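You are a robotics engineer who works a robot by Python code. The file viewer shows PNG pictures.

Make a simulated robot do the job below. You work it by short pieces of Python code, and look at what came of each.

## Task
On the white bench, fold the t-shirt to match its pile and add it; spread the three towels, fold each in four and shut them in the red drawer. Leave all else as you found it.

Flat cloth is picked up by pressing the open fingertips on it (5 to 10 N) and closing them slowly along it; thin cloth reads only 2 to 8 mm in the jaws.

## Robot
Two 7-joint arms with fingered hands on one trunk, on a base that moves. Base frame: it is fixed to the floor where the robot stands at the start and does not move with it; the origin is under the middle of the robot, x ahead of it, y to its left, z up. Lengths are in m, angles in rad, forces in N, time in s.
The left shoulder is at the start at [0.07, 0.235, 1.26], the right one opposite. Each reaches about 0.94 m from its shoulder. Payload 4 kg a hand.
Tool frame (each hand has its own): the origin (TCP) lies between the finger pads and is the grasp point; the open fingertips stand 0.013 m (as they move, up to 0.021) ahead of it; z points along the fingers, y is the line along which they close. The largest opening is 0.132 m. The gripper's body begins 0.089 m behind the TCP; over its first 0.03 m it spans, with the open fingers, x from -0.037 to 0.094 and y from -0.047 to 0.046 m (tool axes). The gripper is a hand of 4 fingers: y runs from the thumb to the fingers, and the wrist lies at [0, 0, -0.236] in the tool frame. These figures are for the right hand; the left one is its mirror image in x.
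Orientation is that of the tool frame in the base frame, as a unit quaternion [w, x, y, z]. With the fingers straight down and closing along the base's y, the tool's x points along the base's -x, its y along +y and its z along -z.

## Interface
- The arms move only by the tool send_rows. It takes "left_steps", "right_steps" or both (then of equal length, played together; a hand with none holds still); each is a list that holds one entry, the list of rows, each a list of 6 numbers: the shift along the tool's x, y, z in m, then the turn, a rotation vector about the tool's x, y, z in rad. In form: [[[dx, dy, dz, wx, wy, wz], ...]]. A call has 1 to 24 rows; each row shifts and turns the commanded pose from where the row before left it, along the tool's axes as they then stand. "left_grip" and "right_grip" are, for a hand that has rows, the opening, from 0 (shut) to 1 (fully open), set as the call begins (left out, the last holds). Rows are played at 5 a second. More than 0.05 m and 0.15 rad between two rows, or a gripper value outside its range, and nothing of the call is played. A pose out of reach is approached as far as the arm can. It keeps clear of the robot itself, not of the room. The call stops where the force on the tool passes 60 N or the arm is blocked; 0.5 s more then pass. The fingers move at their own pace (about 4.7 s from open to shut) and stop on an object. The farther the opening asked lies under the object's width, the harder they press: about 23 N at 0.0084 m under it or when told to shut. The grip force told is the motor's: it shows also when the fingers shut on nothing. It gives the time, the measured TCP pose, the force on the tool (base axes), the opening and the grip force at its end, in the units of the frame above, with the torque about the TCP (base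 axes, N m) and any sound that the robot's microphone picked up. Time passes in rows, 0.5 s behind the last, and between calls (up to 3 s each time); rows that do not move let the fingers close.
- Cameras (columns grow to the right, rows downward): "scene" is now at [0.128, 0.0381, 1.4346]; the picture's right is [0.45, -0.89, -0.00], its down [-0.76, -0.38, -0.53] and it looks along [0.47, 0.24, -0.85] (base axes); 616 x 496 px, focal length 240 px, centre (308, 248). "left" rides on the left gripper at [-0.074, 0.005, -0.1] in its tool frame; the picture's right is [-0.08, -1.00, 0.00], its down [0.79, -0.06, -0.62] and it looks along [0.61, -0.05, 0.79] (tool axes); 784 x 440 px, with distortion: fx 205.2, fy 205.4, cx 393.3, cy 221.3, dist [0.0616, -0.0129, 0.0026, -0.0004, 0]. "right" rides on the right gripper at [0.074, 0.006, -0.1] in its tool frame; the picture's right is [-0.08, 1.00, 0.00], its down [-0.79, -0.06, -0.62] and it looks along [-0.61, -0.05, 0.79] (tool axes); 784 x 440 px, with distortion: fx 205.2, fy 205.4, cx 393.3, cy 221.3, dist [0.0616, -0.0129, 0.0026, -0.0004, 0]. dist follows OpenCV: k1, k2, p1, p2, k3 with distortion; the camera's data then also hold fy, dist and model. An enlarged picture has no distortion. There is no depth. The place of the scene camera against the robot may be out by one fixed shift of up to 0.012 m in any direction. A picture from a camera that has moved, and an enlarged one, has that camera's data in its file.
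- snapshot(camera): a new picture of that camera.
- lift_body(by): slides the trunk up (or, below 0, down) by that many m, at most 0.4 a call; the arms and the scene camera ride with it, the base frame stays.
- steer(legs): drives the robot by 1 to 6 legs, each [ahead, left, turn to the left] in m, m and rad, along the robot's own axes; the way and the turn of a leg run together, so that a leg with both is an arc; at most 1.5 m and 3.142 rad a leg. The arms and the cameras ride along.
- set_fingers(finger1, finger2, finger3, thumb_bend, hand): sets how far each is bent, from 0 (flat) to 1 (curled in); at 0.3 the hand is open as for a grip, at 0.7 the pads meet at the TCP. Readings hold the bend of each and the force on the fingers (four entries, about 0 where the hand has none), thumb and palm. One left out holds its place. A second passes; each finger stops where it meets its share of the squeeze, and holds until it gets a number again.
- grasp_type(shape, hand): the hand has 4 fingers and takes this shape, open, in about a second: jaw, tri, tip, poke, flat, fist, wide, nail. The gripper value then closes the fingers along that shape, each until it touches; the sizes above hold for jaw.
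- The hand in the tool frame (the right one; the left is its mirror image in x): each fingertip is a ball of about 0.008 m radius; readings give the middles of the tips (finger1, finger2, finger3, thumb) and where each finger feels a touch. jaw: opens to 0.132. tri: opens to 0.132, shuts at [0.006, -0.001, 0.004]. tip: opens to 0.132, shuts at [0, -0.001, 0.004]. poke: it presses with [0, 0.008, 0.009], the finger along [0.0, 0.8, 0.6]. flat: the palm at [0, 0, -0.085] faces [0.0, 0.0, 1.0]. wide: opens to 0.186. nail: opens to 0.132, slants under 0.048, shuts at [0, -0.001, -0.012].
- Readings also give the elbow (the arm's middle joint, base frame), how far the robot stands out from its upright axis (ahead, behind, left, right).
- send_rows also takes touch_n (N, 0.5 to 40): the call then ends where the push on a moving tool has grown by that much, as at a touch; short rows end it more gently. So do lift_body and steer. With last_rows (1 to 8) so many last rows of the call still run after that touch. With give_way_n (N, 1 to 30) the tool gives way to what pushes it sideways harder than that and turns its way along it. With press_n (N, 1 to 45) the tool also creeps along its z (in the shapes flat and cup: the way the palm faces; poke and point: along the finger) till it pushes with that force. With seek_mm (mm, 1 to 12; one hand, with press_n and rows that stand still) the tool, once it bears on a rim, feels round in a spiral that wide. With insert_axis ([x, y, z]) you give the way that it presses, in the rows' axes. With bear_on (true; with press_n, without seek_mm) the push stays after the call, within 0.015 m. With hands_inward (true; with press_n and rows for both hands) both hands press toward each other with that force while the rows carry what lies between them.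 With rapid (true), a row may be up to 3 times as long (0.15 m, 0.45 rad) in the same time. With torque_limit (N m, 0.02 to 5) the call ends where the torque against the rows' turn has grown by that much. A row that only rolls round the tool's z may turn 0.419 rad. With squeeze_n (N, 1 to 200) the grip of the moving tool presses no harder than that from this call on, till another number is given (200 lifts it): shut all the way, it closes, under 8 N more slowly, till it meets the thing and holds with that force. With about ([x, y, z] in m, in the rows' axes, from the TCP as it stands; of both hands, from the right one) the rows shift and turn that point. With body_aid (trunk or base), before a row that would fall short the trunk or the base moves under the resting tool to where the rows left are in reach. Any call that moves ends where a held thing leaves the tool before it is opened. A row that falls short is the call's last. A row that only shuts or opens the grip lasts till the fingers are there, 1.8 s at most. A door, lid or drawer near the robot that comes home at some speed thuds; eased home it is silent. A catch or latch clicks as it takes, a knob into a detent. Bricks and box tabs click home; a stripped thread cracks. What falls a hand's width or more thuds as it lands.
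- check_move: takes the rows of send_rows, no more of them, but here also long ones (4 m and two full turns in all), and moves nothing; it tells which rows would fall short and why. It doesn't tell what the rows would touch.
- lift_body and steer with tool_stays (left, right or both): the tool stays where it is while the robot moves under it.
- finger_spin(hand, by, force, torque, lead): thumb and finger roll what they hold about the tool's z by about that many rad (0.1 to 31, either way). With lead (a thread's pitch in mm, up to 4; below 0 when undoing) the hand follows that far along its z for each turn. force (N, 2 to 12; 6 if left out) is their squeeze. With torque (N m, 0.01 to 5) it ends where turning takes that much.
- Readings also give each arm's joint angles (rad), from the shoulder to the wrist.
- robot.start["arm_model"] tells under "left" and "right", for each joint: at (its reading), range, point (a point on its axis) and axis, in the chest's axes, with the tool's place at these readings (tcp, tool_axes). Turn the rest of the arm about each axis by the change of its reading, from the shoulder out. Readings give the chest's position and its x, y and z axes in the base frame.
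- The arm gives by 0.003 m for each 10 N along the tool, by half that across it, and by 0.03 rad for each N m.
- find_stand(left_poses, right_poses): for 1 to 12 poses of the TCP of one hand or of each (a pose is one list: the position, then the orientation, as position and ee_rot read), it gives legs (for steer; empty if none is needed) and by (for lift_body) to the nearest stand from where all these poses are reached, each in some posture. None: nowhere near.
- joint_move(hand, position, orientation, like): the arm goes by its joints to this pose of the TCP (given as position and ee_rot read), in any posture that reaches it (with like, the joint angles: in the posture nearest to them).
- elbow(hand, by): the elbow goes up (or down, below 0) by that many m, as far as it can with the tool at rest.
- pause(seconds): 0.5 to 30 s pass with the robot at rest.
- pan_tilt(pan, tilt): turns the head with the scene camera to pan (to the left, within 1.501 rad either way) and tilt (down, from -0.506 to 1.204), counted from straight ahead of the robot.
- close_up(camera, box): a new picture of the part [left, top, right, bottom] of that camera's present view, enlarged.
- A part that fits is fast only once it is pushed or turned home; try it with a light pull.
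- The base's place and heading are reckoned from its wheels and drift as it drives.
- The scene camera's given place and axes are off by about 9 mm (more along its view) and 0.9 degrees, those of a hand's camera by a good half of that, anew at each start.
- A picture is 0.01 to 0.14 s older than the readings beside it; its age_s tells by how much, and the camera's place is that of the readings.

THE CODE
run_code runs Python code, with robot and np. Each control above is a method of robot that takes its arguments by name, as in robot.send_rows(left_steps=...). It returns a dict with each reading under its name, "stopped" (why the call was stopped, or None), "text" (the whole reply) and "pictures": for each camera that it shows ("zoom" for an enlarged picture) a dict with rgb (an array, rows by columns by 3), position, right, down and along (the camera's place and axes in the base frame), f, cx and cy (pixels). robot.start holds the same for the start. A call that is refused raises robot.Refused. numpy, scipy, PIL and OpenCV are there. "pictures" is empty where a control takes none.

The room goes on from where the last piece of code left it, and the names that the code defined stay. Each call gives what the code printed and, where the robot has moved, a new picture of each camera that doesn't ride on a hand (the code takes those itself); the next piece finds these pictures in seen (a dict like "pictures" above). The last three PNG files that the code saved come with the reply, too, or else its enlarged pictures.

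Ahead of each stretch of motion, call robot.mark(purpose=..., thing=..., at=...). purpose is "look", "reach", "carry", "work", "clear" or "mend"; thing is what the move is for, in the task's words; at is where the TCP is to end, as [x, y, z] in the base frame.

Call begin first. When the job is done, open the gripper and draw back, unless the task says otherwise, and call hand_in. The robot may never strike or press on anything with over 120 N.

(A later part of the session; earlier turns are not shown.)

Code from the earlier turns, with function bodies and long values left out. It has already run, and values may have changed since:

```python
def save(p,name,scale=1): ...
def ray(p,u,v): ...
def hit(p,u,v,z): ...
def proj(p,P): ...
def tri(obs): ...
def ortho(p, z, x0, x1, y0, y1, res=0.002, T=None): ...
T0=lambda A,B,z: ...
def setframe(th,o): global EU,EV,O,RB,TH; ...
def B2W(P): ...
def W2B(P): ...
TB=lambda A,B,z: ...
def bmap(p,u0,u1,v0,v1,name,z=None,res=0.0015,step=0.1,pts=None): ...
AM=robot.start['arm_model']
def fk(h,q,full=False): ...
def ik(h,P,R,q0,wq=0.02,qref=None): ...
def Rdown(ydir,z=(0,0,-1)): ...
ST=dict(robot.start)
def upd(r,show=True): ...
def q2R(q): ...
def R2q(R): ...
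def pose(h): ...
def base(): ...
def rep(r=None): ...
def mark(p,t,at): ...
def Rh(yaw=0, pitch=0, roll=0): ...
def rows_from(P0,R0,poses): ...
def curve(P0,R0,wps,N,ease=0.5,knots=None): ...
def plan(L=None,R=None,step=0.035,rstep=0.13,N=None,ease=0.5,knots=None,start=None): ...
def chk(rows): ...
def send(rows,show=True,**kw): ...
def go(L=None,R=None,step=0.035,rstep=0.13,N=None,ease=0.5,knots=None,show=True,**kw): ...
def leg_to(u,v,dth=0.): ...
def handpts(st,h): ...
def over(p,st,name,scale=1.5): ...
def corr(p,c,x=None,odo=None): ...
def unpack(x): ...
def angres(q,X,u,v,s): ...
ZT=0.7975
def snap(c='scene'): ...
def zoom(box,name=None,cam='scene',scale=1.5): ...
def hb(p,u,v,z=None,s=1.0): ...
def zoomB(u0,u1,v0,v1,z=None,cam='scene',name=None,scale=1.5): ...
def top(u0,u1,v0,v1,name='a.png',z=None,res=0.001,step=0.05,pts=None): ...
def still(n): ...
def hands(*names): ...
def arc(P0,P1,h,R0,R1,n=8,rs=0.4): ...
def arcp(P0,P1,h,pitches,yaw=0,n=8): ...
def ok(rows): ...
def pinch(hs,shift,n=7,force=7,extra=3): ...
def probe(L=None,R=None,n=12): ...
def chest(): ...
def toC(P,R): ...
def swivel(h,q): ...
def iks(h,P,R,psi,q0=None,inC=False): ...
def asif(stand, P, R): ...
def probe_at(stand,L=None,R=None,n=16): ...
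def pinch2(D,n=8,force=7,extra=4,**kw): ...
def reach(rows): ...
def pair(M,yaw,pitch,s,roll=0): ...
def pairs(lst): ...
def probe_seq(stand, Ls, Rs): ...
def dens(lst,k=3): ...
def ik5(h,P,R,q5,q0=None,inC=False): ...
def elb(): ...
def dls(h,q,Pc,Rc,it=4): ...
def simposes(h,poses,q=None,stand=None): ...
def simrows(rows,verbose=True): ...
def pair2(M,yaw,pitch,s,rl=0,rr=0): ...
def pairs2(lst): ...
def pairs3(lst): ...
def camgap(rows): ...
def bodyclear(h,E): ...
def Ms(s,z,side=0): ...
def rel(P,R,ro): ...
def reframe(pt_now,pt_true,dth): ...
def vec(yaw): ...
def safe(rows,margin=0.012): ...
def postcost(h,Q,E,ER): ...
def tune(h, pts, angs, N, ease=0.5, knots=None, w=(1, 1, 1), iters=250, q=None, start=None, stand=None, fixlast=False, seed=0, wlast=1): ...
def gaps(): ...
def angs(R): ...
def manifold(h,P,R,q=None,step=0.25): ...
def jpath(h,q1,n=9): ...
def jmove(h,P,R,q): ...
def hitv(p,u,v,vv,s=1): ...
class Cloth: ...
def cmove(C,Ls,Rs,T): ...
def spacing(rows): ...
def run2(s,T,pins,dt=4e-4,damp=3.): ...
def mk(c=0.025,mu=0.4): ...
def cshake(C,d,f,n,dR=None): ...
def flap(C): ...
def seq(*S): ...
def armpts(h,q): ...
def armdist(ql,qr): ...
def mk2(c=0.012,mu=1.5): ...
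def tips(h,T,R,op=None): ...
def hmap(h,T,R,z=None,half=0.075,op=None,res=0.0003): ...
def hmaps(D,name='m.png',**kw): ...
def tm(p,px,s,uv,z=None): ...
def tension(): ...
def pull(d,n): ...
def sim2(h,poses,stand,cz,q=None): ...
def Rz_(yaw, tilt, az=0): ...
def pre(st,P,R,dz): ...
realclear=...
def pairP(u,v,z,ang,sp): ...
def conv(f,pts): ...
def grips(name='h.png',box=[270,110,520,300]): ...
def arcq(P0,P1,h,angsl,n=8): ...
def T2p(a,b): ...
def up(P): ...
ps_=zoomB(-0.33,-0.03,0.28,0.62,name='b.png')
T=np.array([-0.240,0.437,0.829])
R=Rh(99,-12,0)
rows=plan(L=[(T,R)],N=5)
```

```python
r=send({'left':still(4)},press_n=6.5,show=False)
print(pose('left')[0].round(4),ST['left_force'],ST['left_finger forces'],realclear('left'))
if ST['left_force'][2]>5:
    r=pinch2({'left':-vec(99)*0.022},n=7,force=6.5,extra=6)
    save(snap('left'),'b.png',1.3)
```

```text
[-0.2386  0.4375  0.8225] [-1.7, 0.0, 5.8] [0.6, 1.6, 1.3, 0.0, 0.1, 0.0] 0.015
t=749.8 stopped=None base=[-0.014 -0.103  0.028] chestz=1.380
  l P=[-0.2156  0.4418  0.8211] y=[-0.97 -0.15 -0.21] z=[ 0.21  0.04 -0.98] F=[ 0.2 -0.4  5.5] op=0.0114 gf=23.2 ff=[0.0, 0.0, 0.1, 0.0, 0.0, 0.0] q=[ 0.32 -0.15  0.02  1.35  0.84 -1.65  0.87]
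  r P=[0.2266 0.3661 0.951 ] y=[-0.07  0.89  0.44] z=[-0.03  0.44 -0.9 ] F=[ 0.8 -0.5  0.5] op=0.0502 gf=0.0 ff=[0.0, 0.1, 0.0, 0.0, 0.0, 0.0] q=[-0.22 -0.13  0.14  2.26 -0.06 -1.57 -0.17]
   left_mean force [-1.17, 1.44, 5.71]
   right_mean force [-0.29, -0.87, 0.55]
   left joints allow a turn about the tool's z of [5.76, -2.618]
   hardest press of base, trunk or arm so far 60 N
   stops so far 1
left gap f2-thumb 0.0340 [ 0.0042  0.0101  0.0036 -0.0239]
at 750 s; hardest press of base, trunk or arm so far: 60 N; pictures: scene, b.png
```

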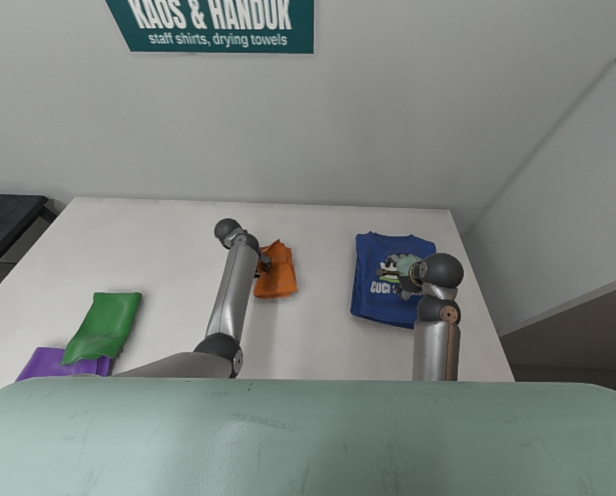

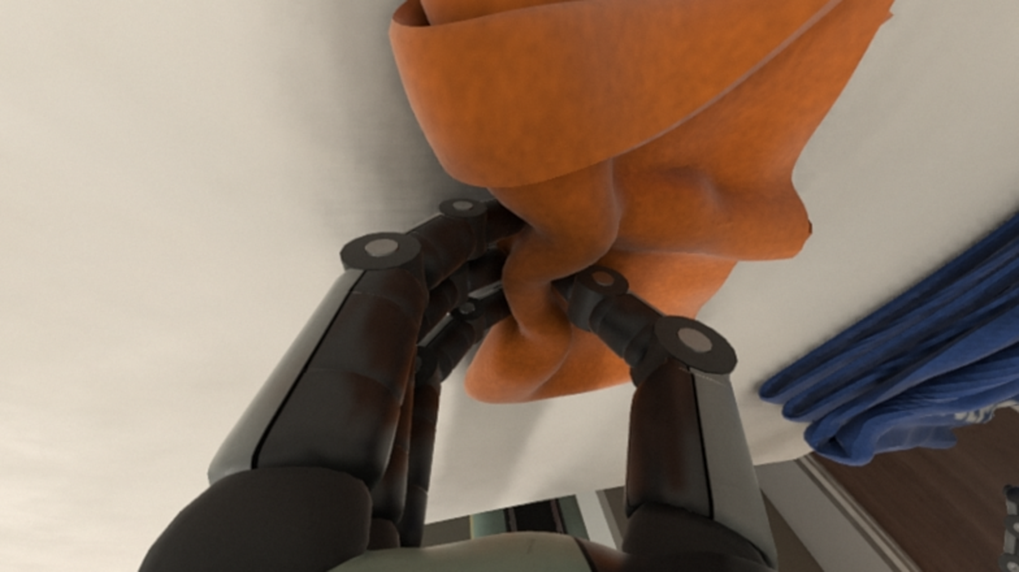

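```python
print([k for k in ST.keys()])
print(ST['text'][:2500])
P,R=pose('left')
for end,a in [([-0.15,0.40,1.01],(95,-5,-18)),([-0.16,0.42,1.0],(99,-5,-12)),([-0.16,0.38,1.02],(99,0,-22)),([-0.17,0.42,0.99],(100,0,-8))]:
    rows=plan(L=[(P+[0.015,0,0.04],Rh(99,-11,-1)),(np.array(end),Rh(*a))],N=12); print(end,a); safe(rows,0.005)
```

```text
['stopped', 'text', 'time_s', 'left_position', 'left_ee_rot', 'left_force', 'left_torque', 'left_opening', 'left_gripper_force', 'left_shape', 'left_bend', 'left_finger forces', 'left_fingertips', 'left_joint angles', 'left_elbow', 'right_position', 'right_ee_rot', 'right_force', 'right_torque', 'right_opening', 'right_gripper_force', 'right_shape', 'right_bend', 'right_finger forces', 'right_fingertips', 'right_joint angles', 'right_elbow', 'trunk travel left (down, up)', 'robot x, y, heading', 'stands out', 'chest position', 'chest axes', 'head pan, tilt', 'pictures', 'arm_model', "left joints allow a turn about the tool's z of", "right joints allow a turn about the tool's z of", 'left_mean force', 'right_mean force', 'left_touch', 'right_touch', 'the right upper arm leant on something, up to 60 N', 'hardest press of base, trunk or arm so far', 'stops so far', 'stopped in row 5 (right hand)', 'stopped in row 9 (left hand)', 'stopped in row 8 (left hand)', 'stopped in row 7 (left hand)', 'cut short']
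time_s: 749.8
left_position: [0.7627, 0.7474, 0.8211]
left_ee_rot: [0.025, -0.213, 0.971, -0.102]
left_force: [-0.3, -0.3, 5.5]
left_mean force: [-1.17, 1.44, 5.71]
left_torque: [-0.04, -0.11, 0.03]
left_opening: 0.0114
left_gripper_force: 23.2
left_shape: jaw
left_bend: [0.71, 0.69, 0.71, 0.62]
left_finger forces: [0.0, 0.0, 0.1, 0.0, 0.0, 0.0]
left_fingertips: [[-0.0229, 0.0042, 0.0057], [-0.0005, 0.0101, 0.0045], [0.0236, 0.0036, 0.0059], [0.0006, -0.0239, 0.0043]]
left_joint angles: [0.316, -0.147, 0.024, 1.346, 0.841, -1.651, 0.873]
left_elbow: [0.4349, 0.6409, 1.0629]
right_position: [0.812, 0.3015, 0.951]
right_ee_rot: [0.131, 0.558, 0.799, 0.185]
right_force: [-0.3, -0.9, 0.5]
right_mean force: [-0.29, -0.87, 0.55]
right_torque: [0.13, -0.02, 0.03]
right_opening: 0.0502
right_gripper_force: 0.0
right_shape: jaw
right_bend: [0.55, 0.55, 0.55, 0.55]
right_finger forces: [0.0, 0.1, 0.0, 0.0, 0.0, 0.0]
right_fingertips: [[0.0224, 0.0331, 0.0047], [-0.0005, 0.0331, 0.0061], [-0.0235, 0.0335, 0.0048], [-0.0003, -0.0355, 0.0041]]
right_joint angles: [-0.225, -0.131, 0.136, 2.26, -0.056, -1.569, -0.169]
right_elbow: [0.3779, 0.223, 1.037]
left joints allow a turn about the tool's z of: [5.76, -2.618]
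trunk travel left (down, up): [-0.86, 0.08]
robot x, y, heading: [0.2949, 0.4036, 0.308]
stands out: [0.65, 0.29, 0.3, 0.3]
chest position: [0.2981, 0.4013, 1.3802]
chest axes: [[0.9518, 0.3068, -0.0018], [-0.3068, 0.9518, 0.0001], [0.0017, 0.0004, 1.0]]
head pan, tilt: [0.002, 0.951]
hardest press of base, trunk or arm so far: 60 N
stops so far: 1
[-0.15, 0.4, 1.01] (95, -5, -18)
  sim left min q2 -0.13 (row 1), min|elbow y| 0.188, min q6 -1.97, max q4 2.07, q5 0.85..0.96, err 0.0000, low elbow 1.06 end [ 0.35  0.33 -0.73  2.07  0.92 -1.97  1.54]
  clear {'left': 0.01} 
12 rows: every row is in reach
left fingertips at the last pose, as now bent (base frame): [[0.761, 0.682, 1.011], [0.738, 0.681, 1.004], [0.721, 0.666, 0.996], [0.749, 0.653, 1.007]]
[-0.16, 0.42, 1.0] (99, -5, -12)
  sim left min q2 -0.14 (row 1), min|elbow y| 0.187, min q6 -2.01, max q4 1.94, q5 0.71..0.96, err 0.0000, low elbow 1.06 end [ 0.34  0.2  -0.54  1.94  0.71 -2.01  1.58]
  clear {'left': 0.009} 
12 rows: every row is in reach
left fingertips at the last pose, as now bent (base frame): [[0.777, 0.699, 0.999], [0.754, 0.695, 0.993], [0.737, 0.679, 0.988], [0.766, 0.668, 0.997]]
[-0.16, 0.38, 1.02] (99, 0, -22)
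  sim left min q2 -0.13 (row 1), min|elbow y| 0.188, min q6 -1.98, max q4 2.17, q5 0.85..0.98, err 0.0000, low elbow 1.06 end [ 0.44  0.49 -0.94  2.17  0.87 -1.98  1.84]
  clear {'left': 0.01} 
12 rows: every row is in reach
left fingertips at the last pose, as now bent (base frame): [[0.738, 0.688, 1.023], [0.716, 0.685, 1.014], [0.7, 0.67, 1.005], [0.728, 0.657, 1.015]]
[-0.17, 0.42, 0.99] (100, 0, -8)
  sim left min q2 -0.14 (row 1), min|elbow y| 0.187, min q6 -2.01, max q4 1.89, q5 0.24..0.95, err 0.0079, low elbow 1.06 end [ 0.28  0.08 -0.36  1.89  0.24 -2.01  1.84]
  clear {'left': 0.009} 
12 rows: left hand would fall short: row 12 (row 12: joint 6 at its end (1 is at the shoulder); short by 0.006 m and 0.017 rad; another posture of the arm reaches the last pose; with body_aid the robot looks for a place from which the rows are in reach)
left fingertips at the last pose, as now bent (base frame): [[0.774, 0.709, 0.987], [0.751, 0.705, 0.984], [0.733, 0.689, 0.98], [0.764, 0.678, 0.985]]
at 750 s; hardest press of base, trunk or arm so far: 60 N; pictures: scene
```

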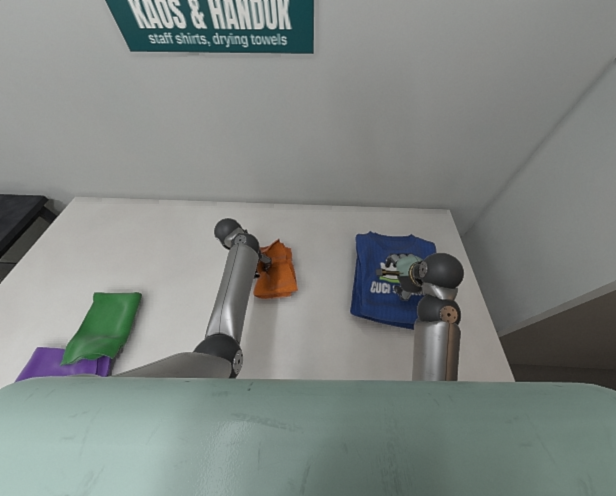

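```python
P,R=pose('left')
E=np.array([-0.17,0.40,0.995])
mark('carry','orange towel',E)
rows=plan(L=[(P+[0.010,0,0.04],Rh(99,-11,-1)),(E,Rh(99,-5,-14))],N=12)
if safe(rows,0.005):
    send(rows); gaps()
    zoomB(-0.40,0.05,0.25,0.6,z=0.9,name='a.png'); hands('h.png')
```

```text
sim left min q2 -0.13 (row 1), min|elbow y| 0.188, min q6 -2.01, max q4 2.01, q5 0.85..0.96, err 0.0000, low elbow 1.06 end [ 0.34  0.32 -0.67  2.01  0.93 -2.01  1.52]
  clear {'left': 0.01} 
12 rows: every row is in reach
left fingertips at the last pose, as now bent (base frame): [[0.755, 0.703, 0.995], [0.732, 0.699, 0.989], [0.715, 0.683, 0.983], [0.745, 0.672, 0.992]]
t=753.1 stopped=None base=[-0.014 -0.103  0.028] chestz=1.380
  l P=[-0.1699  0.3993  0.993 ] y=[-0.98 -0.16 -0.09] z=[ 0.05  0.25 -0.97] F=[ 0.3 -0.7  0.7] op=0.0103 gf=23.0 ff=[0.0, 0.0, 0.1, 0.0, 0.0, 0.1] q=[ 0.33  0.32 -0.66  2.03  0.9  -2.01  1.54]
  r P=[0.2262 0.3663 0.951 ] y=[-0.06  0.9   0.44] z=[-0.03  0.44 -0.9 ] F=[ 0.9 -0.7  0.5] op=0.0502 gf=0.1 ff=[0.0, 0.0, 0.1, 0.0, 0.1, 0.1] q=[-0.22 -0.13  0.14  2.26 -0.06 -1.57 -0.17]
   left joints allow a turn about the tool's z of [4.712, -1.396]
   hardest press of base, trunk or arm so far 60 N
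   stops so far 1
left gap 0.0287 [ 0.0026  0.0099  0.0024 -0.0187]
right gap 0.0686 [ 0.0331  0.0331  0.0335 -0.0355]
at 754 s; hardest press of base, trunk or arm so far: 60 N; pictures: scene, a.png, h.png
```

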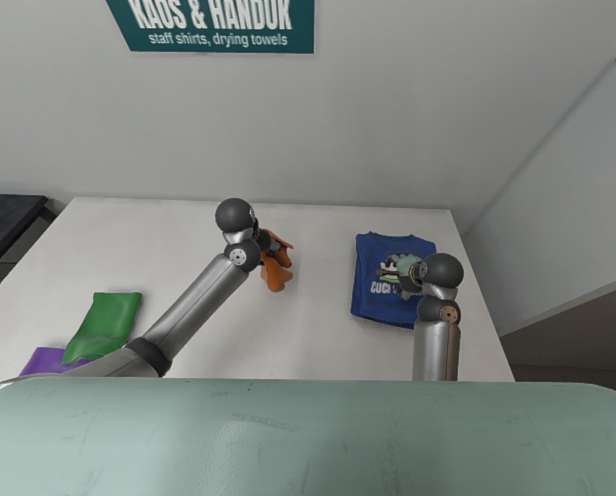

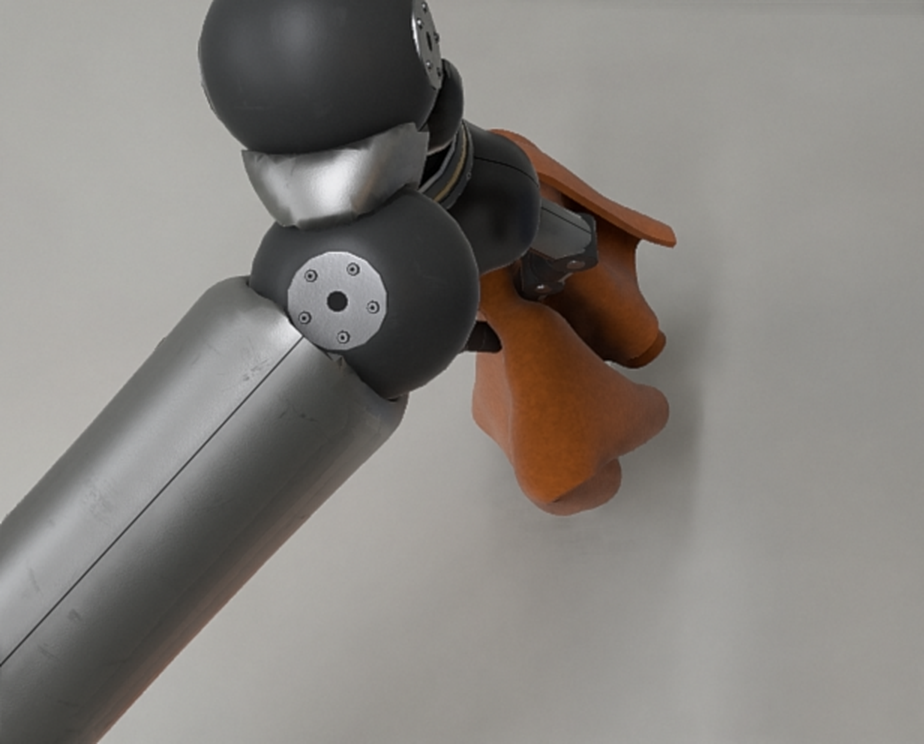

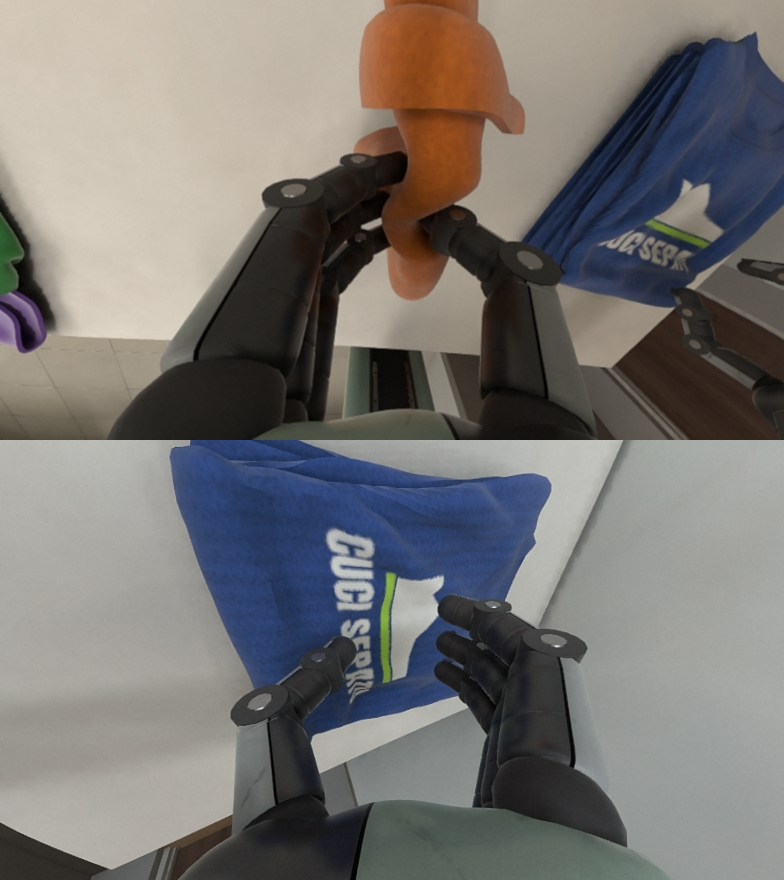

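```python
print('start place',W2B([0,0,0]).round(2))
PL,_=pose('left')
mark('carry','orange towel',PL+[0.055,-0.56,0])
upd(robot.steer(legs=[leg_to(0.04,-0.66,0.0)]))
gaps()
save(snap('scene'),'a.png',1.6); hands('h.png')
```

```text
start place [ 0.29 -0.5   0.  ]
t=757.5 stopped=None base=[ 0.046 -0.663 -0.006] chestz=1.380
  l P=[-0.0897 -0.1538  0.9929] y=[-0.99 -0.12 -0.09] z=[ 0.06  0.24 -0.97] F=[ 0.1 -0.5  0.6] op=0.0103 gf=22.7 ff=[0.0, 0.1, 0.1, 0.0, 0.0, 0.0] q=[ 0.33  0.32 -0.66  2.02  0.9  -2.01  1.54]
  r P=[ 0.3047 -0.2031  0.9509] y=[-0.03  0.9   0.44] z=[-0.01  0.44 -0.9 ] F=[ 0.4 -0.5  0.5] op=0.0502 gf=0.1 ff=[0.0, 0.0, 0.1, 0.0, 0.0, 0.0] q=[-0.22 -0.13  0.14  2.26 -0.06 -1.57 -0.17]
   hardest press of base, trunk or arm so far 60 N
   stops so far 1
left gap 0.0287 [ 0.0026  0.0099  0.0024 -0.0187]
right gap 0.0686 [ 0.0331  0.0331  0.0335 -0.0355]
at 758 s; hardest press of base, trunk or arm so far: 60 N; pictures: scene, a.png, h.png
```

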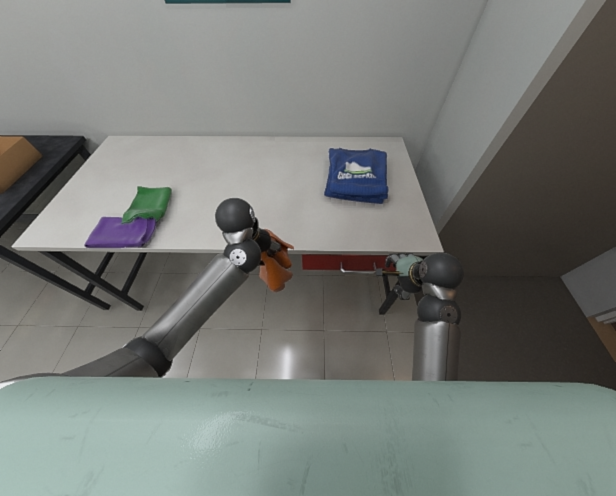

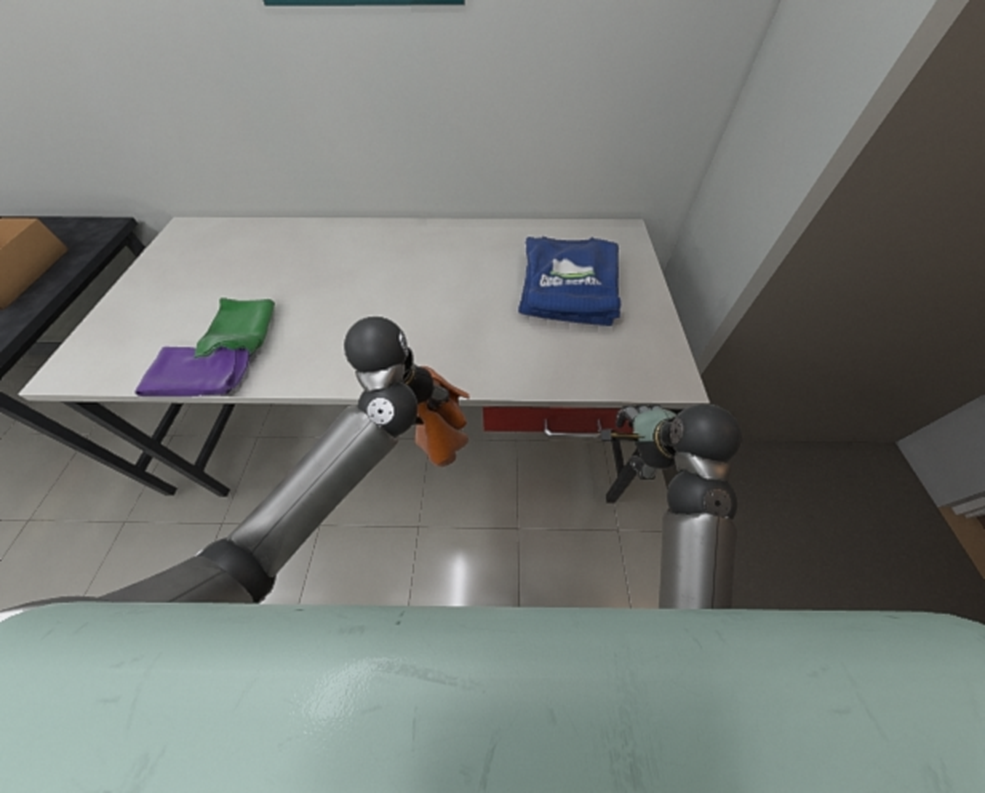

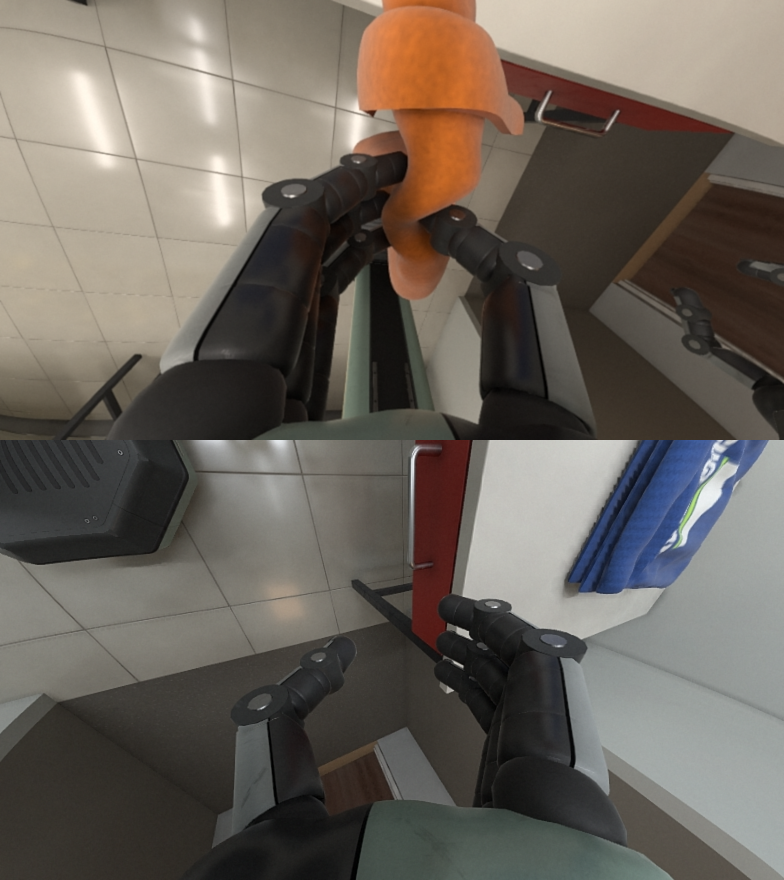

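```python
ps_=zoom([290,235,410,295],'a.png',cam='scene',scale=1.5)
pl=zoom([480,40,750,170],'b.png',cam='left',scale=1.5)
pr=zoom([340,0,520,230],'c.png',cam='right',scale=1.5)
print([p['rgb'].shape for p in (ps_,pl,pr)])
```

```text
[(496, 616, 3), (443, 784, 3), (443, 784, 3)]
at 759 s; hardest press of base, trunk or arm so far: 60 N; pictures: a.png, b.png, c.png
```

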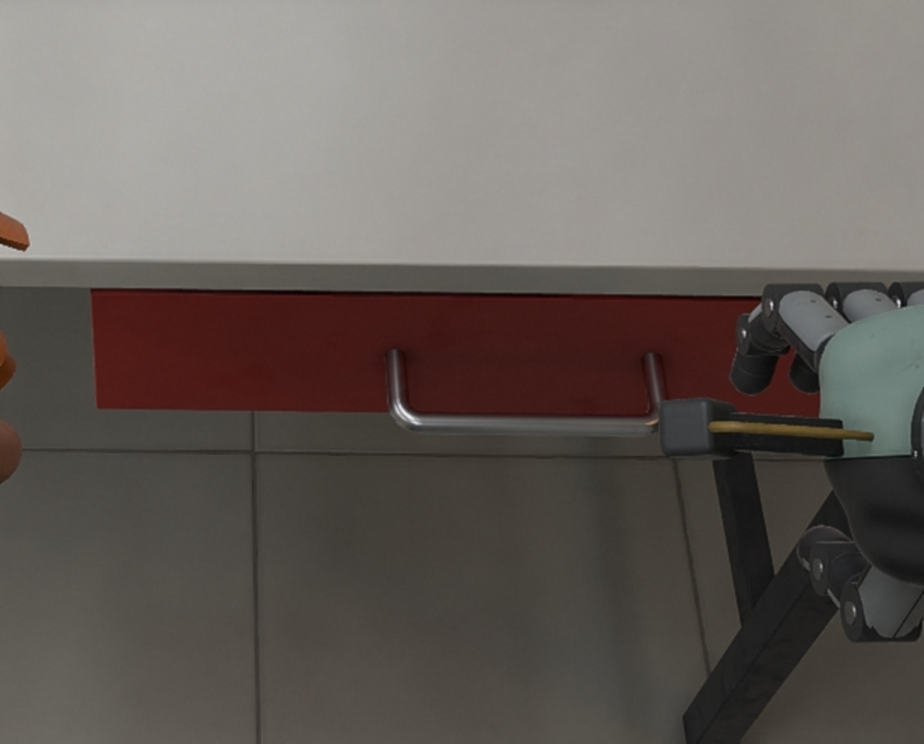

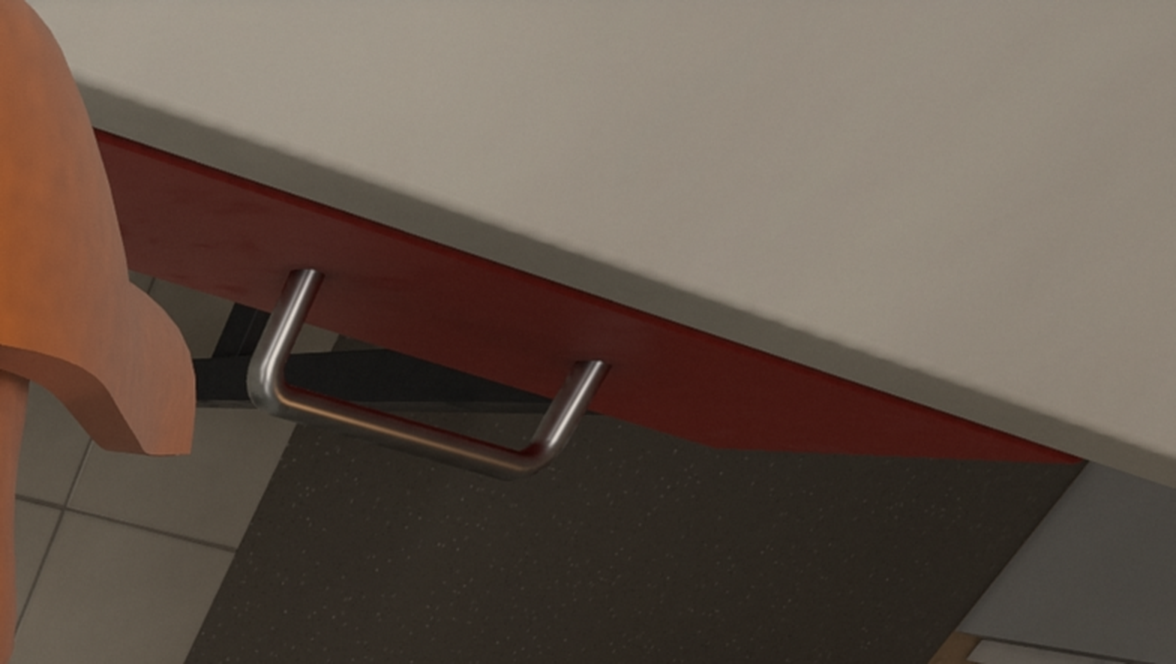

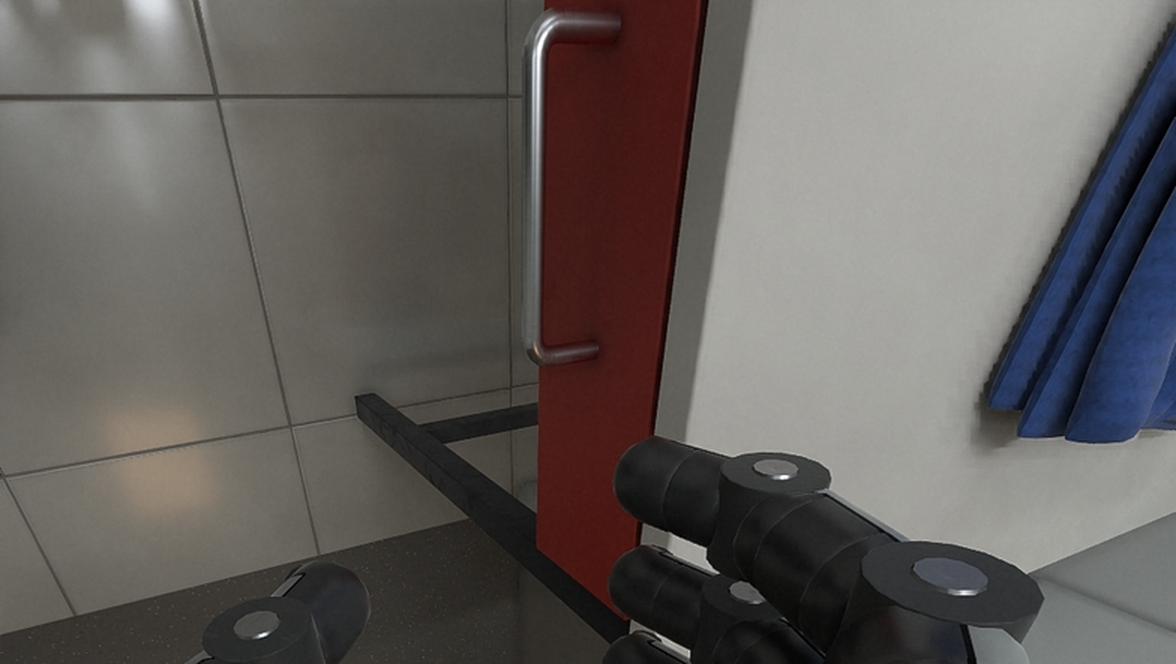

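```python
def T3(**kw):
    P={'s':ps_,'l':pl,'r':pr}
    X,e=tri([(P[k],v[0]/1.5,v[1]/1.5) for k,v in kw.items()]); return W2B(X).round(4),np.round(e,4)
print('left post root',T3(s=(394,353),l=(307,275),r=(617,26)), T3(l=(307,275),r=(617,26)))
print('right post root',T3(s=(652,357),l=(596,365),r=(596,349)), T3(l=(596,365),r=(596,349)))
print('left bend',T3(s=(402,418),l=(266,392),r=(540,32)), T3(l=(266,392),r=(540,32)))
print('right bend',T3(s=(655,422),l=(530,463),r=(537,352)), T3(l=(530,463),r=(537,352)))
print('front right-bottom',T3(l=(716,447),r=(537,548)))
for nm,px in [('left top',(91,292)),('left bottom',(97,408))]:
    for vv in (0.0,0.01,0.02): print(nm,vv,hitv(ps_,px[0],px[1],vv,1.5).round(3))
print('right top',[hitv(pl,1085,462,vv,1.5).round(3) for vv in (0,0.01,0.02)])
print('bench edge (scene)',hb(ps_,100,259,ZT,1.5).round(3),hb(ps_,700,267,ZT,1.5).round(3),'(right cam)',hb(pr,752,5,ZT,1.5).round(3),hb(pr,688,430,ZT,1.5).round(3),'(left cam)',hb(pl,100,88,ZT,1.5).round(3),hb(pl,1100,433,ZT,1.5).round(3))
```

```text
left post root (array([ 0.1835, -0.0079,  0.7058]), array([0.002 , 0.001 , 0.0011])) (array([ 0.1833, -0.0072,  0.7067]), array([0., 0.]))
right post root (array([ 0.3253, -0.0102,  0.7071]), array([0.003 , 0.0008, 0.0022])) (array([ 0.3246, -0.0093,  0.7086]), array([0.0006, 0.0006]))
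left bend (array([ 0.1857, -0.0494,  0.7066]), array([0.0022, 0.002 , 0.0003])) (array([ 0.1863, -0.0488,  0.7073]), array([0.0008, 0.0008]))
right bend (array([ 0.322 , -0.0496,  0.7044]), array([0.003 , 0.0015, 0.0016])) (array([ 0.3216, -0.0486,  0.7059]), array([0., 0.]))
front right-bottom (array([ 0.4953, -0.0092,  0.6391]), array([0.0018, 0.0018]))
left top 0.0 [0.016 0.    0.753]
left top 0.01 [0.016 0.01  0.737]
left top 0.02 [0.015 0.02  0.722]
left bottom 0.0 [0.017 0.    0.626]
left bottom 0.01 [0.016 0.01  0.609]
left bottom 0.02 [0.016 0.02  0.591]
right top [array([0.56 , 0.   , 0.728]), array([0.619, 0.01 , 0.694]), array([0.679, 0.02 , 0.661])]
bench edge (scene) [ 0.022 -0.009  0.798] [ 0.329 -0.014  0.797] (right cam) [ 0.19  -0.012  0.798] [ 0.348 -0.01   0.798] (left cam) [ 0.034 -0.004  0.798] [ 0.431 -0.012  0.798]
at 759 s; hardest press of base, trunk or arm so far: 60 N; pictures: none, as the robot has not moved
```

```python
def barline(obs):
    # bar parallel to u: least squares (v,z) from rays
    A=[];b=[]
    for p,x,y in obs:
        o,d=ray(p,x/1.5,y/1.5); o=W2B(o); d=d@RB; n=np.array([-d[2],d[1]]); n/=np.linalg.norm(n); A.append(n); b.append(n@o[1:])
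    s=np.linalg.lstsq(np.array(A),np.array(b),rcond=None)[0]; return s.round(4),(np.array(A)@s-b).round(4)
print(barline([(ps_,530,424),(pl,400,429),(pr,535,200)]))
HB=np.array([0.254,-0.053,0.707])
for pit in (55,65,75):
    Rg=Rh(0,pit); G=HB+0.010*Rg[:,2]; PG=HB-0.06*Rg[:,2]
    P,R=pose('right')
    ps=curve(P,R,[(np.array([0.275,-0.175,0.82]),Rh(0,(pit+26)/2+8)),(PG,Rg),(G,Rg)],20,0.5)
    ps+=[(G+[0,-d,0],Rg) for d in np.linspace(0.02,0.40,20)]
    Q,E,ER=simposes('right',ps)
    print(pit,'err',ER.max().round(4),'clear',bodyclear('right',E[:20]),bodyclear('right',E[20:]))
    for i in (19,24,29,34,39): print('   ',i,Q[i].round(2),E[i].round(2))
print(np.array(AM['right']['range']).round(2))
```

```text
(array([-0.0469,  0.6955]), array([ 0.002 , -0.0001, -0.0019]))
55 err 0.0 clear 0.009 0.003
    19 [ 0.08 -0.12  0.11  0.99 -0.02 -0.11 -0.16] [ 0.13 -0.2  -0.34]
    24 [-0.21 -0.14  0.1   1.29 -0.04 -0.11 -0.16] [ 0.02 -0.19 -0.34]
    29 [-0.46 -0.15  0.09  1.47 -0.08 -0.04 -0.16] [-0.06 -0.19 -0.32]
    34 [-0.69 -0.15  0.09  1.55 -0.11  0.09 -0.16] [-0.13 -0.19 -0.29]
    39 [-0.87 -0.14  0.09  1.56 -0.14  0.27 -0.16] [-0.18 -0.19 -0.25]
65 err 0.0 clear 0.003 0.005
    19 [ 0.1  -0.12  0.16  0.84 -0.08  0.19 -0.2 ] [ 0.13 -0.2  -0.34]
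    24 [-0.19 -0.14  0.15  1.15 -0.12  0.17 -0.2 ] [ 0.03 -0.19 -0.34]
    29 [-0.44 -0.16  0.14  1.32 -0.16  0.24 -0.2 ] [-0.05 -0.19 -0.32]
    34 [-0.64 -0.16  0.14  1.4  -0.19  0.37 -0.2 ] [-0.11 -0.19 -0.29]
    39 [-0.81 -0.15  0.14  1.39 -0.23  0.55 -0.21] [-0.16 -0.19 -0.26]
75 err 0.0 clear -0.007 0.011
    19 [ 0.21 -0.08  0.19  0.55 -0.16  0.54 -0.24] [ 0.17 -0.21 -0.33]
    24 [-0.13 -0.13  0.2   0.95 -0.21  0.48 -0.25] [ 0.05 -0.2  -0.35]
    29 [-0.37 -0.15  0.19  1.13 -0.25  0.53 -0.26] [-0.03 -0.19 -0.33]
    34 [-0.57 -0.15  0.19  1.2  -0.29  0.66 -0.27] [-0.09 -0.19 -0.31]
    39 [-0.71 -0.13  0.17  1.17 -0.33  0.83 -0.28] [-0.14 -0.2  -0.28]
[[-1.15  2.97]
 [-0.4   2.57]
 [-2.57  2.57]
 [ 0.03  2.51]
 [-1.47  1.47]
 [-2.01  2.01]
 [-3.    3.  ]]
at 759 s; hardest press of base, trunk or arm so far: 60 N; pictures: none, as the robot has not moved
```

```python
for u,pit,rl in ((0.27,58,0),(0.27,58,6),(0.27,58,-6),(0.275,56,4),(0.275,56,-4)):
    HB=np.array([u,-0.053,0.707])
    Rg=Rh(0,pit,rl); G=HB+0.010*Rg[:,2]; PG=HB-0.06*Rg[:,2]
    P,R=pose('right')
    ps=curve(P,R,[(np.array([0.295,-0.175,0.82]),Rh(0,(pit+26)/2+6,rl/2)),(PG,Rg),(G,Rg)],20,0.5)
    ps+=[(G+[0,-d,0],Rg) for d in np.linspace(0.02,0.40,20)]
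    Q,E,ER=simposes('right',ps)
    print(u,pit,rl,Rg[:,2].round(2),'err',ER.max().round(4),'clear',bodyclear('right',E[:20]),bodyclear('right',E[20:]),Q[19].round(2),Q[39].round(2))
```

```text
0.27 58 0 [ 0.    0.85 -0.53] err 0.0 clear -0.008 -0.015 [ 0.09 -0.15  0.27  0.96 -0.13 -0.03 -0.28] [-0.83 -0.23  0.28  1.5  -0.36  0.32 -0.27]
0.27 58 6 [-0.1   0.84 -0.53] err 0.0 clear -0.037 -0.028 [ 0.13 -0.17  0.47  0.92 -0.35 -0.1  -0.41] [-0.74 -0.32  0.55  1.46 -0.73  0.22 -0.42]
0.27 58 -6 [ 0.1   0.84 -0.53] err 0.0 clear 0.012 0.006 [ 0.09 -0.12  0.07  0.94  0.12  0.   -0.14] [-0.86 -0.12  0.02  1.51  0.04  0.37 -0.1 ]
0.275 56 4 [-0.07  0.83 -0.56] err 0.0 clear -0.027 -0.026 [ 0.11 -0.16  0.39  0.96 -0.27 -0.13 -0.35] [-0.78 -0.29  0.46  1.51 -0.6   0.21 -0.35]
0.275 56 -4 [ 0.07  0.83 -0.56] err 0.0 clear 0.009 0.001 [ 0.08 -0.12  0.12  0.98  0.04 -0.07 -0.18] [-0.87 -0.15  0.1   1.54 -0.08  0.3  -0.15]
at 759 s; hardest press of base, trunk or arm so far: 60 N; pictures: none, as the robot has not moved
```

```python
best=None
for u,pit,rl in ((0.254,57,-4),(0.254,57,-6),(0.245,57,-5)):
    HB=np.array([u,-0.053,0.707])
    Rg=Rh(0,pit,rl); G=HB+0.010*Rg[:,2]; PG=HB-0.06*Rg[:,2]
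    P,R=pose('right')
    ps=curve(P,R,[(np.array([0.275,-0.175,0.82]),Rh(0,(pit+26)/2+6,rl/2)),(PG,Rg),(G,Rg)],20,0.5)
    ps+=[(G+[0,-d,0],Rg) for d in np.linspace(0.02,0.40,20)]
    Q,E,ER=simposes('right',ps)
    print(u,pit,rl,'err',ER.max().round(4),'clear',bodyclear('right',E[:20]),bodyclear('right',E[20:]),Q[19].round(2),Q[39].round(2))
HB=np.array([0.252,-0.053,0.707]); Rg=Rh(0,57,-5); G=HB+0.010*Rg[:,2]; PG=HB-0.055*Rg[:,2]
rows=plan(R=[(np.array([0.275,-0.175,0.82]),Rh(0,47,-3)),(PG,Rg)],N=13)
if safe(rows,0.01):
    mark('reach','red drawer',G)
    send(rows,right_grip=0.33)
    pr2=zoom([250,60,540,330],'c.png',cam='right',scale=1.5); save(snap('right'),'b.png',1.3)
```

```text
0.254 57 -4 err 0.0 clear 0.019 0.021 [ 0.08 -0.09 -0.03  0.95  0.14 -0.04 -0.06] [-0.86 -0.06 -0.09  1.52  0.14  0.34 -0.04]
0.254 57 -6 err 0.0 clear 0.019 0.023 [ 0.09 -0.08 -0.09  0.94  0.22 -0.04 -0.02] [-0.85 -0.03 -0.17  1.51  0.27  0.33  0.01]
0.245 57 -5 err 0.0 clear 0.017 0.019 [ 0.09 -0.1  -0.05  0.94  0.19 -0.03 -0.06] [-0.86 -0.06 -0.13  1.51  0.2   0.34 -0.03]
  sim right min q2 -0.12 (row 1), min|elbow y| 0.200, min q6 -1.49, max q4 2.23, q5 -0.05..0.23, err 0.0000, low elbow 1.03 end [-0.14 -0.06 -0.14  1.3   0.23 -0.17 -0.04]
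  clear {'right': 0.02} 
13 rows: every row is in reach
right fingertips at the last pose, as now bent (base frame): [[0.387, 0.182, 0.761], [0.392, 0.159, 0.762], [0.396, 0.137, 0.763], [0.355, 0.149, 0.705]]
t=762.3 stopped=None base=[ 0.047 -0.662 -0.006] chestz=1.380
  l P=[-0.09   -0.1534  0.9928] y=[-0.99 -0.11 -0.09] z=[ 0.06  0.24 -0.97] F=[ 0.1 -0.8  0.6] op=0.0103 gf=22.4 ff=[0.0, 0.0, 0.1, 0.0, 0.0, 0.0] q=[ 0.33  0.32 -0.66  2.02  0.9  -2.01  1.54]
  r P=[ 0.2467 -0.0991  0.7366] y=[0.   0.54 0.84] z=[ 0.09  0.84 -0.54] F=[ 1.1 -1.3  1.1] op=0.0432 gf=0.0 ff=[0.1, 0.0, 0.0, 0.1, 0.0, 0.0] q=[-0.15 -0.08 -0.11  1.31  0.21 -0.16 -0.07]
   right joints allow a turn about the tool's z of [0.349, -5.061]
   hardest press of base, trunk or arm so far 60 N
   stops so far 1
at 763 s; hardest press of base, trunk or arm so far: 60 N; pictures: scene, c.png, b.png
```

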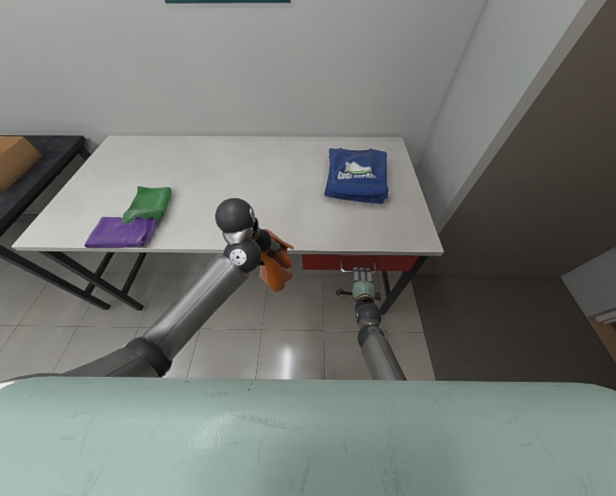

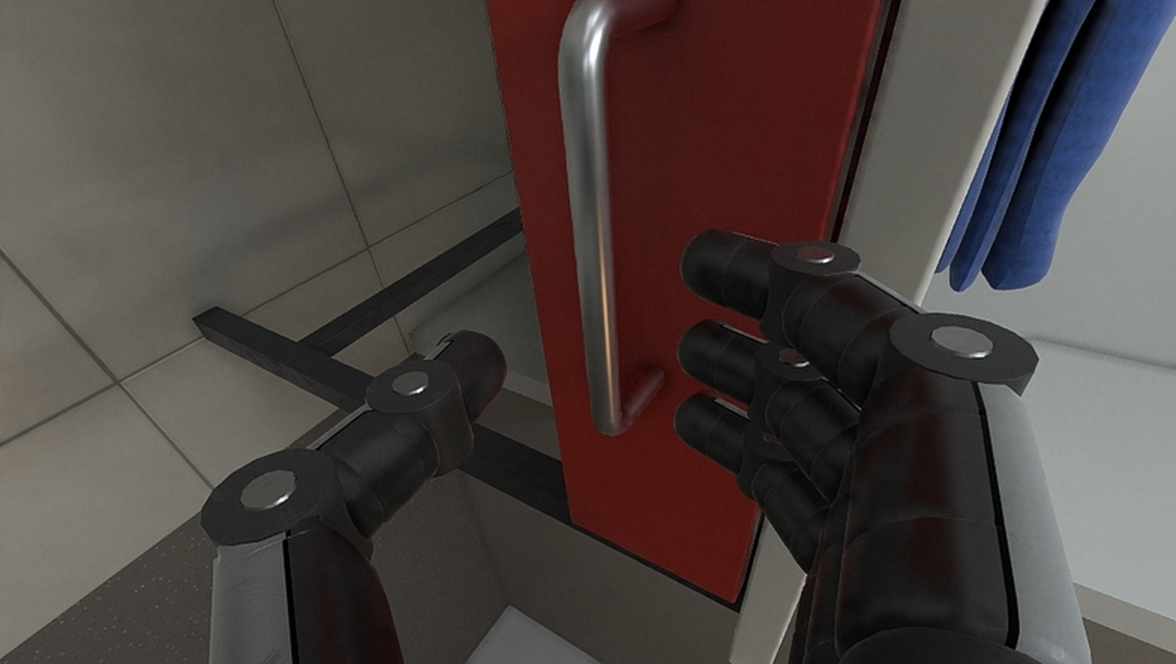

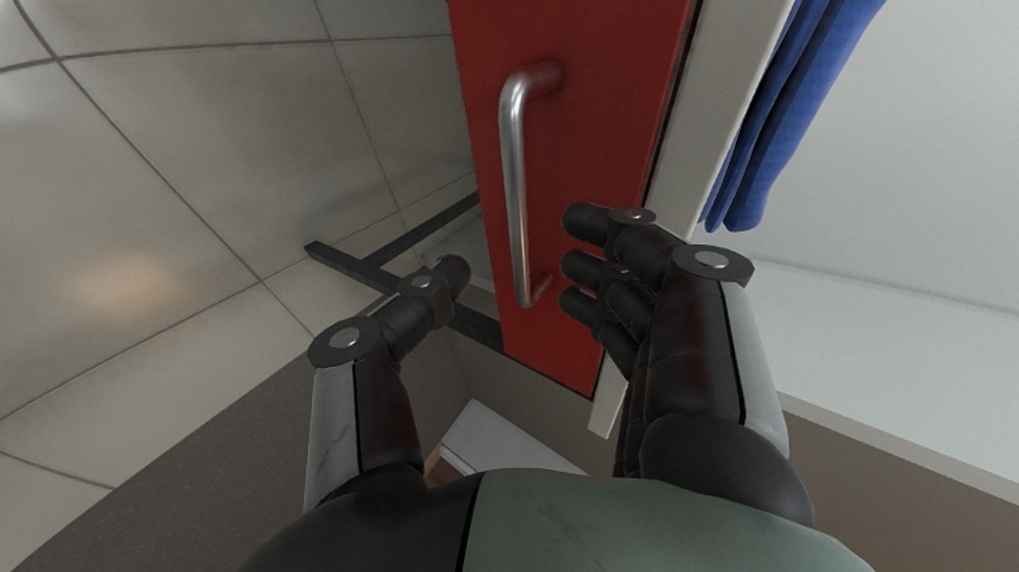

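```python
for nm,a,b in [('right post root',(596,349),(655,378)),('right bend',(537,352),(612,420)),('left bend',(540,32),(590,22))]:
    X,e=tri([(pr,a[0]/1.5,a[1]/1.5),(pr2,b[0]/1.5,b[1]/1.5)]); print(nm,W2B(X).round(4),np.round(e,4))
print(barline([(pr,535,200),(pr2,593,220)]),barline([(pl,400,429),(pr,535,200),(pr2,593,220)]))
print(proj(pr2,B2W([[0.2,-0.053,0.707],[0.254,-0.053,0.707],[0.31,-0.053,0.707],[0.325,-0.009,0.707]]))*1.5)
for z in (0.70,0.707): print(hb(pr2,593,220,z,1.5))
```

```text
right post root [ 0.3243 -0.0131  0.7132] [0.0013 0.0013]
right bend [ 0.32   -0.0515  0.7113] [0.0003 0.0003]
left bend [ 0.1851 -0.0505  0.71  ] [0.0014 0.0014]
(array([-0.0529,  0.7095]), array([0., 0.])) (array([-0.0494,  0.7064]), array([-0.0009,  0.0014, -0.0007]))
[[576.9129  99.6109]
 [590.4557 281.1774]
 [599.4834 402.2099]
 [649.0251 368.1022]]
[ 0.2401 -0.0386  0.7   ]
[ 0.2343 -0.0492  0.707 ]
at 763 s; hardest press of base, trunk or arm so far: 60 N; pictures: none, as the robot has not moved
```

```python
HB=np.array([0.252,-0.052,0.709]); Rg=Rh(0,57,-4); G=HB+0.008*Rg[:,2]
rows=plan(R=[(G,Rg)],N=5)
send(rows,right_grip=0.22,show=False)
print(ST['stopped'],pose('right')[0].round(4),np.array(ST['right_force'])@RB,ST['right_finger forces'])
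send({'right':still(6)},right_grip=0.0)
gaps(); print(ST.get('right_touch'))
save(snap('right'),'b.png',1.3)
```

```text
None [ 0.2534 -0.046   0.7049] [ 0.8772 -1.2925  1.1   ] [0.0, 0.0, 0.0, 0.0, 0.0, 0.0]
t=766.8 stopped=None base=[ 0.046 -0.662 -0.006] chestz=1.380
  l P=[-0.0897 -0.153   0.9931] y=[-0.99 -0.12 -0.09] z=[ 0.06  0.24 -0.97] F=[-0.  -0.5  0.5] op=0.0103 gf=22.9 ff=[0.1, 0.0, 0.0, 0.0, 0.1, 0.1] q=[ 0.33  0.32 -0.66  2.03  0.9  -2.01  1.54]
  r P=[ 0.2531 -0.0436  0.7038] y=[-0.01  0.55  0.84] z=[ 0.07  0.83 -0.55] F=[1.5 3.3 1.1] op=0.0000 gf=23.2 ff=[3.0, 0.1, 5.0, 0.0, 0.0, 0.0] q=[ 0.07 -0.07 -0.08  0.99  0.17 -0.07 -0.03]
   left_mean force [-0.73, -0.28, 0.47]
   right_mean force [-0.14, -1.1, 1.21]
   right_touch [[0.0231, 0.0028, -0.0102], None, [-0.0232, 0.0044, -0.007], None]
   right joints allow a turn about the tool's z of [0.524, -5.236]
   hardest press of base, trunk or arm so far 60 N
   stops so far 1
left gap 0.0287 [ 0.0026  0.0099  0.0024 -0.0187]
right gap 0.0134 [-0.0024  0.0061 -0.0012 -0.0067]
[[0.0231, 0.0028, -0.0102], None, [-0.0232, 0.0044, -0.007], None]
at 767 s; hardest press of base, trunk or arm so far: 60 N; pictures: scene, b.png
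```

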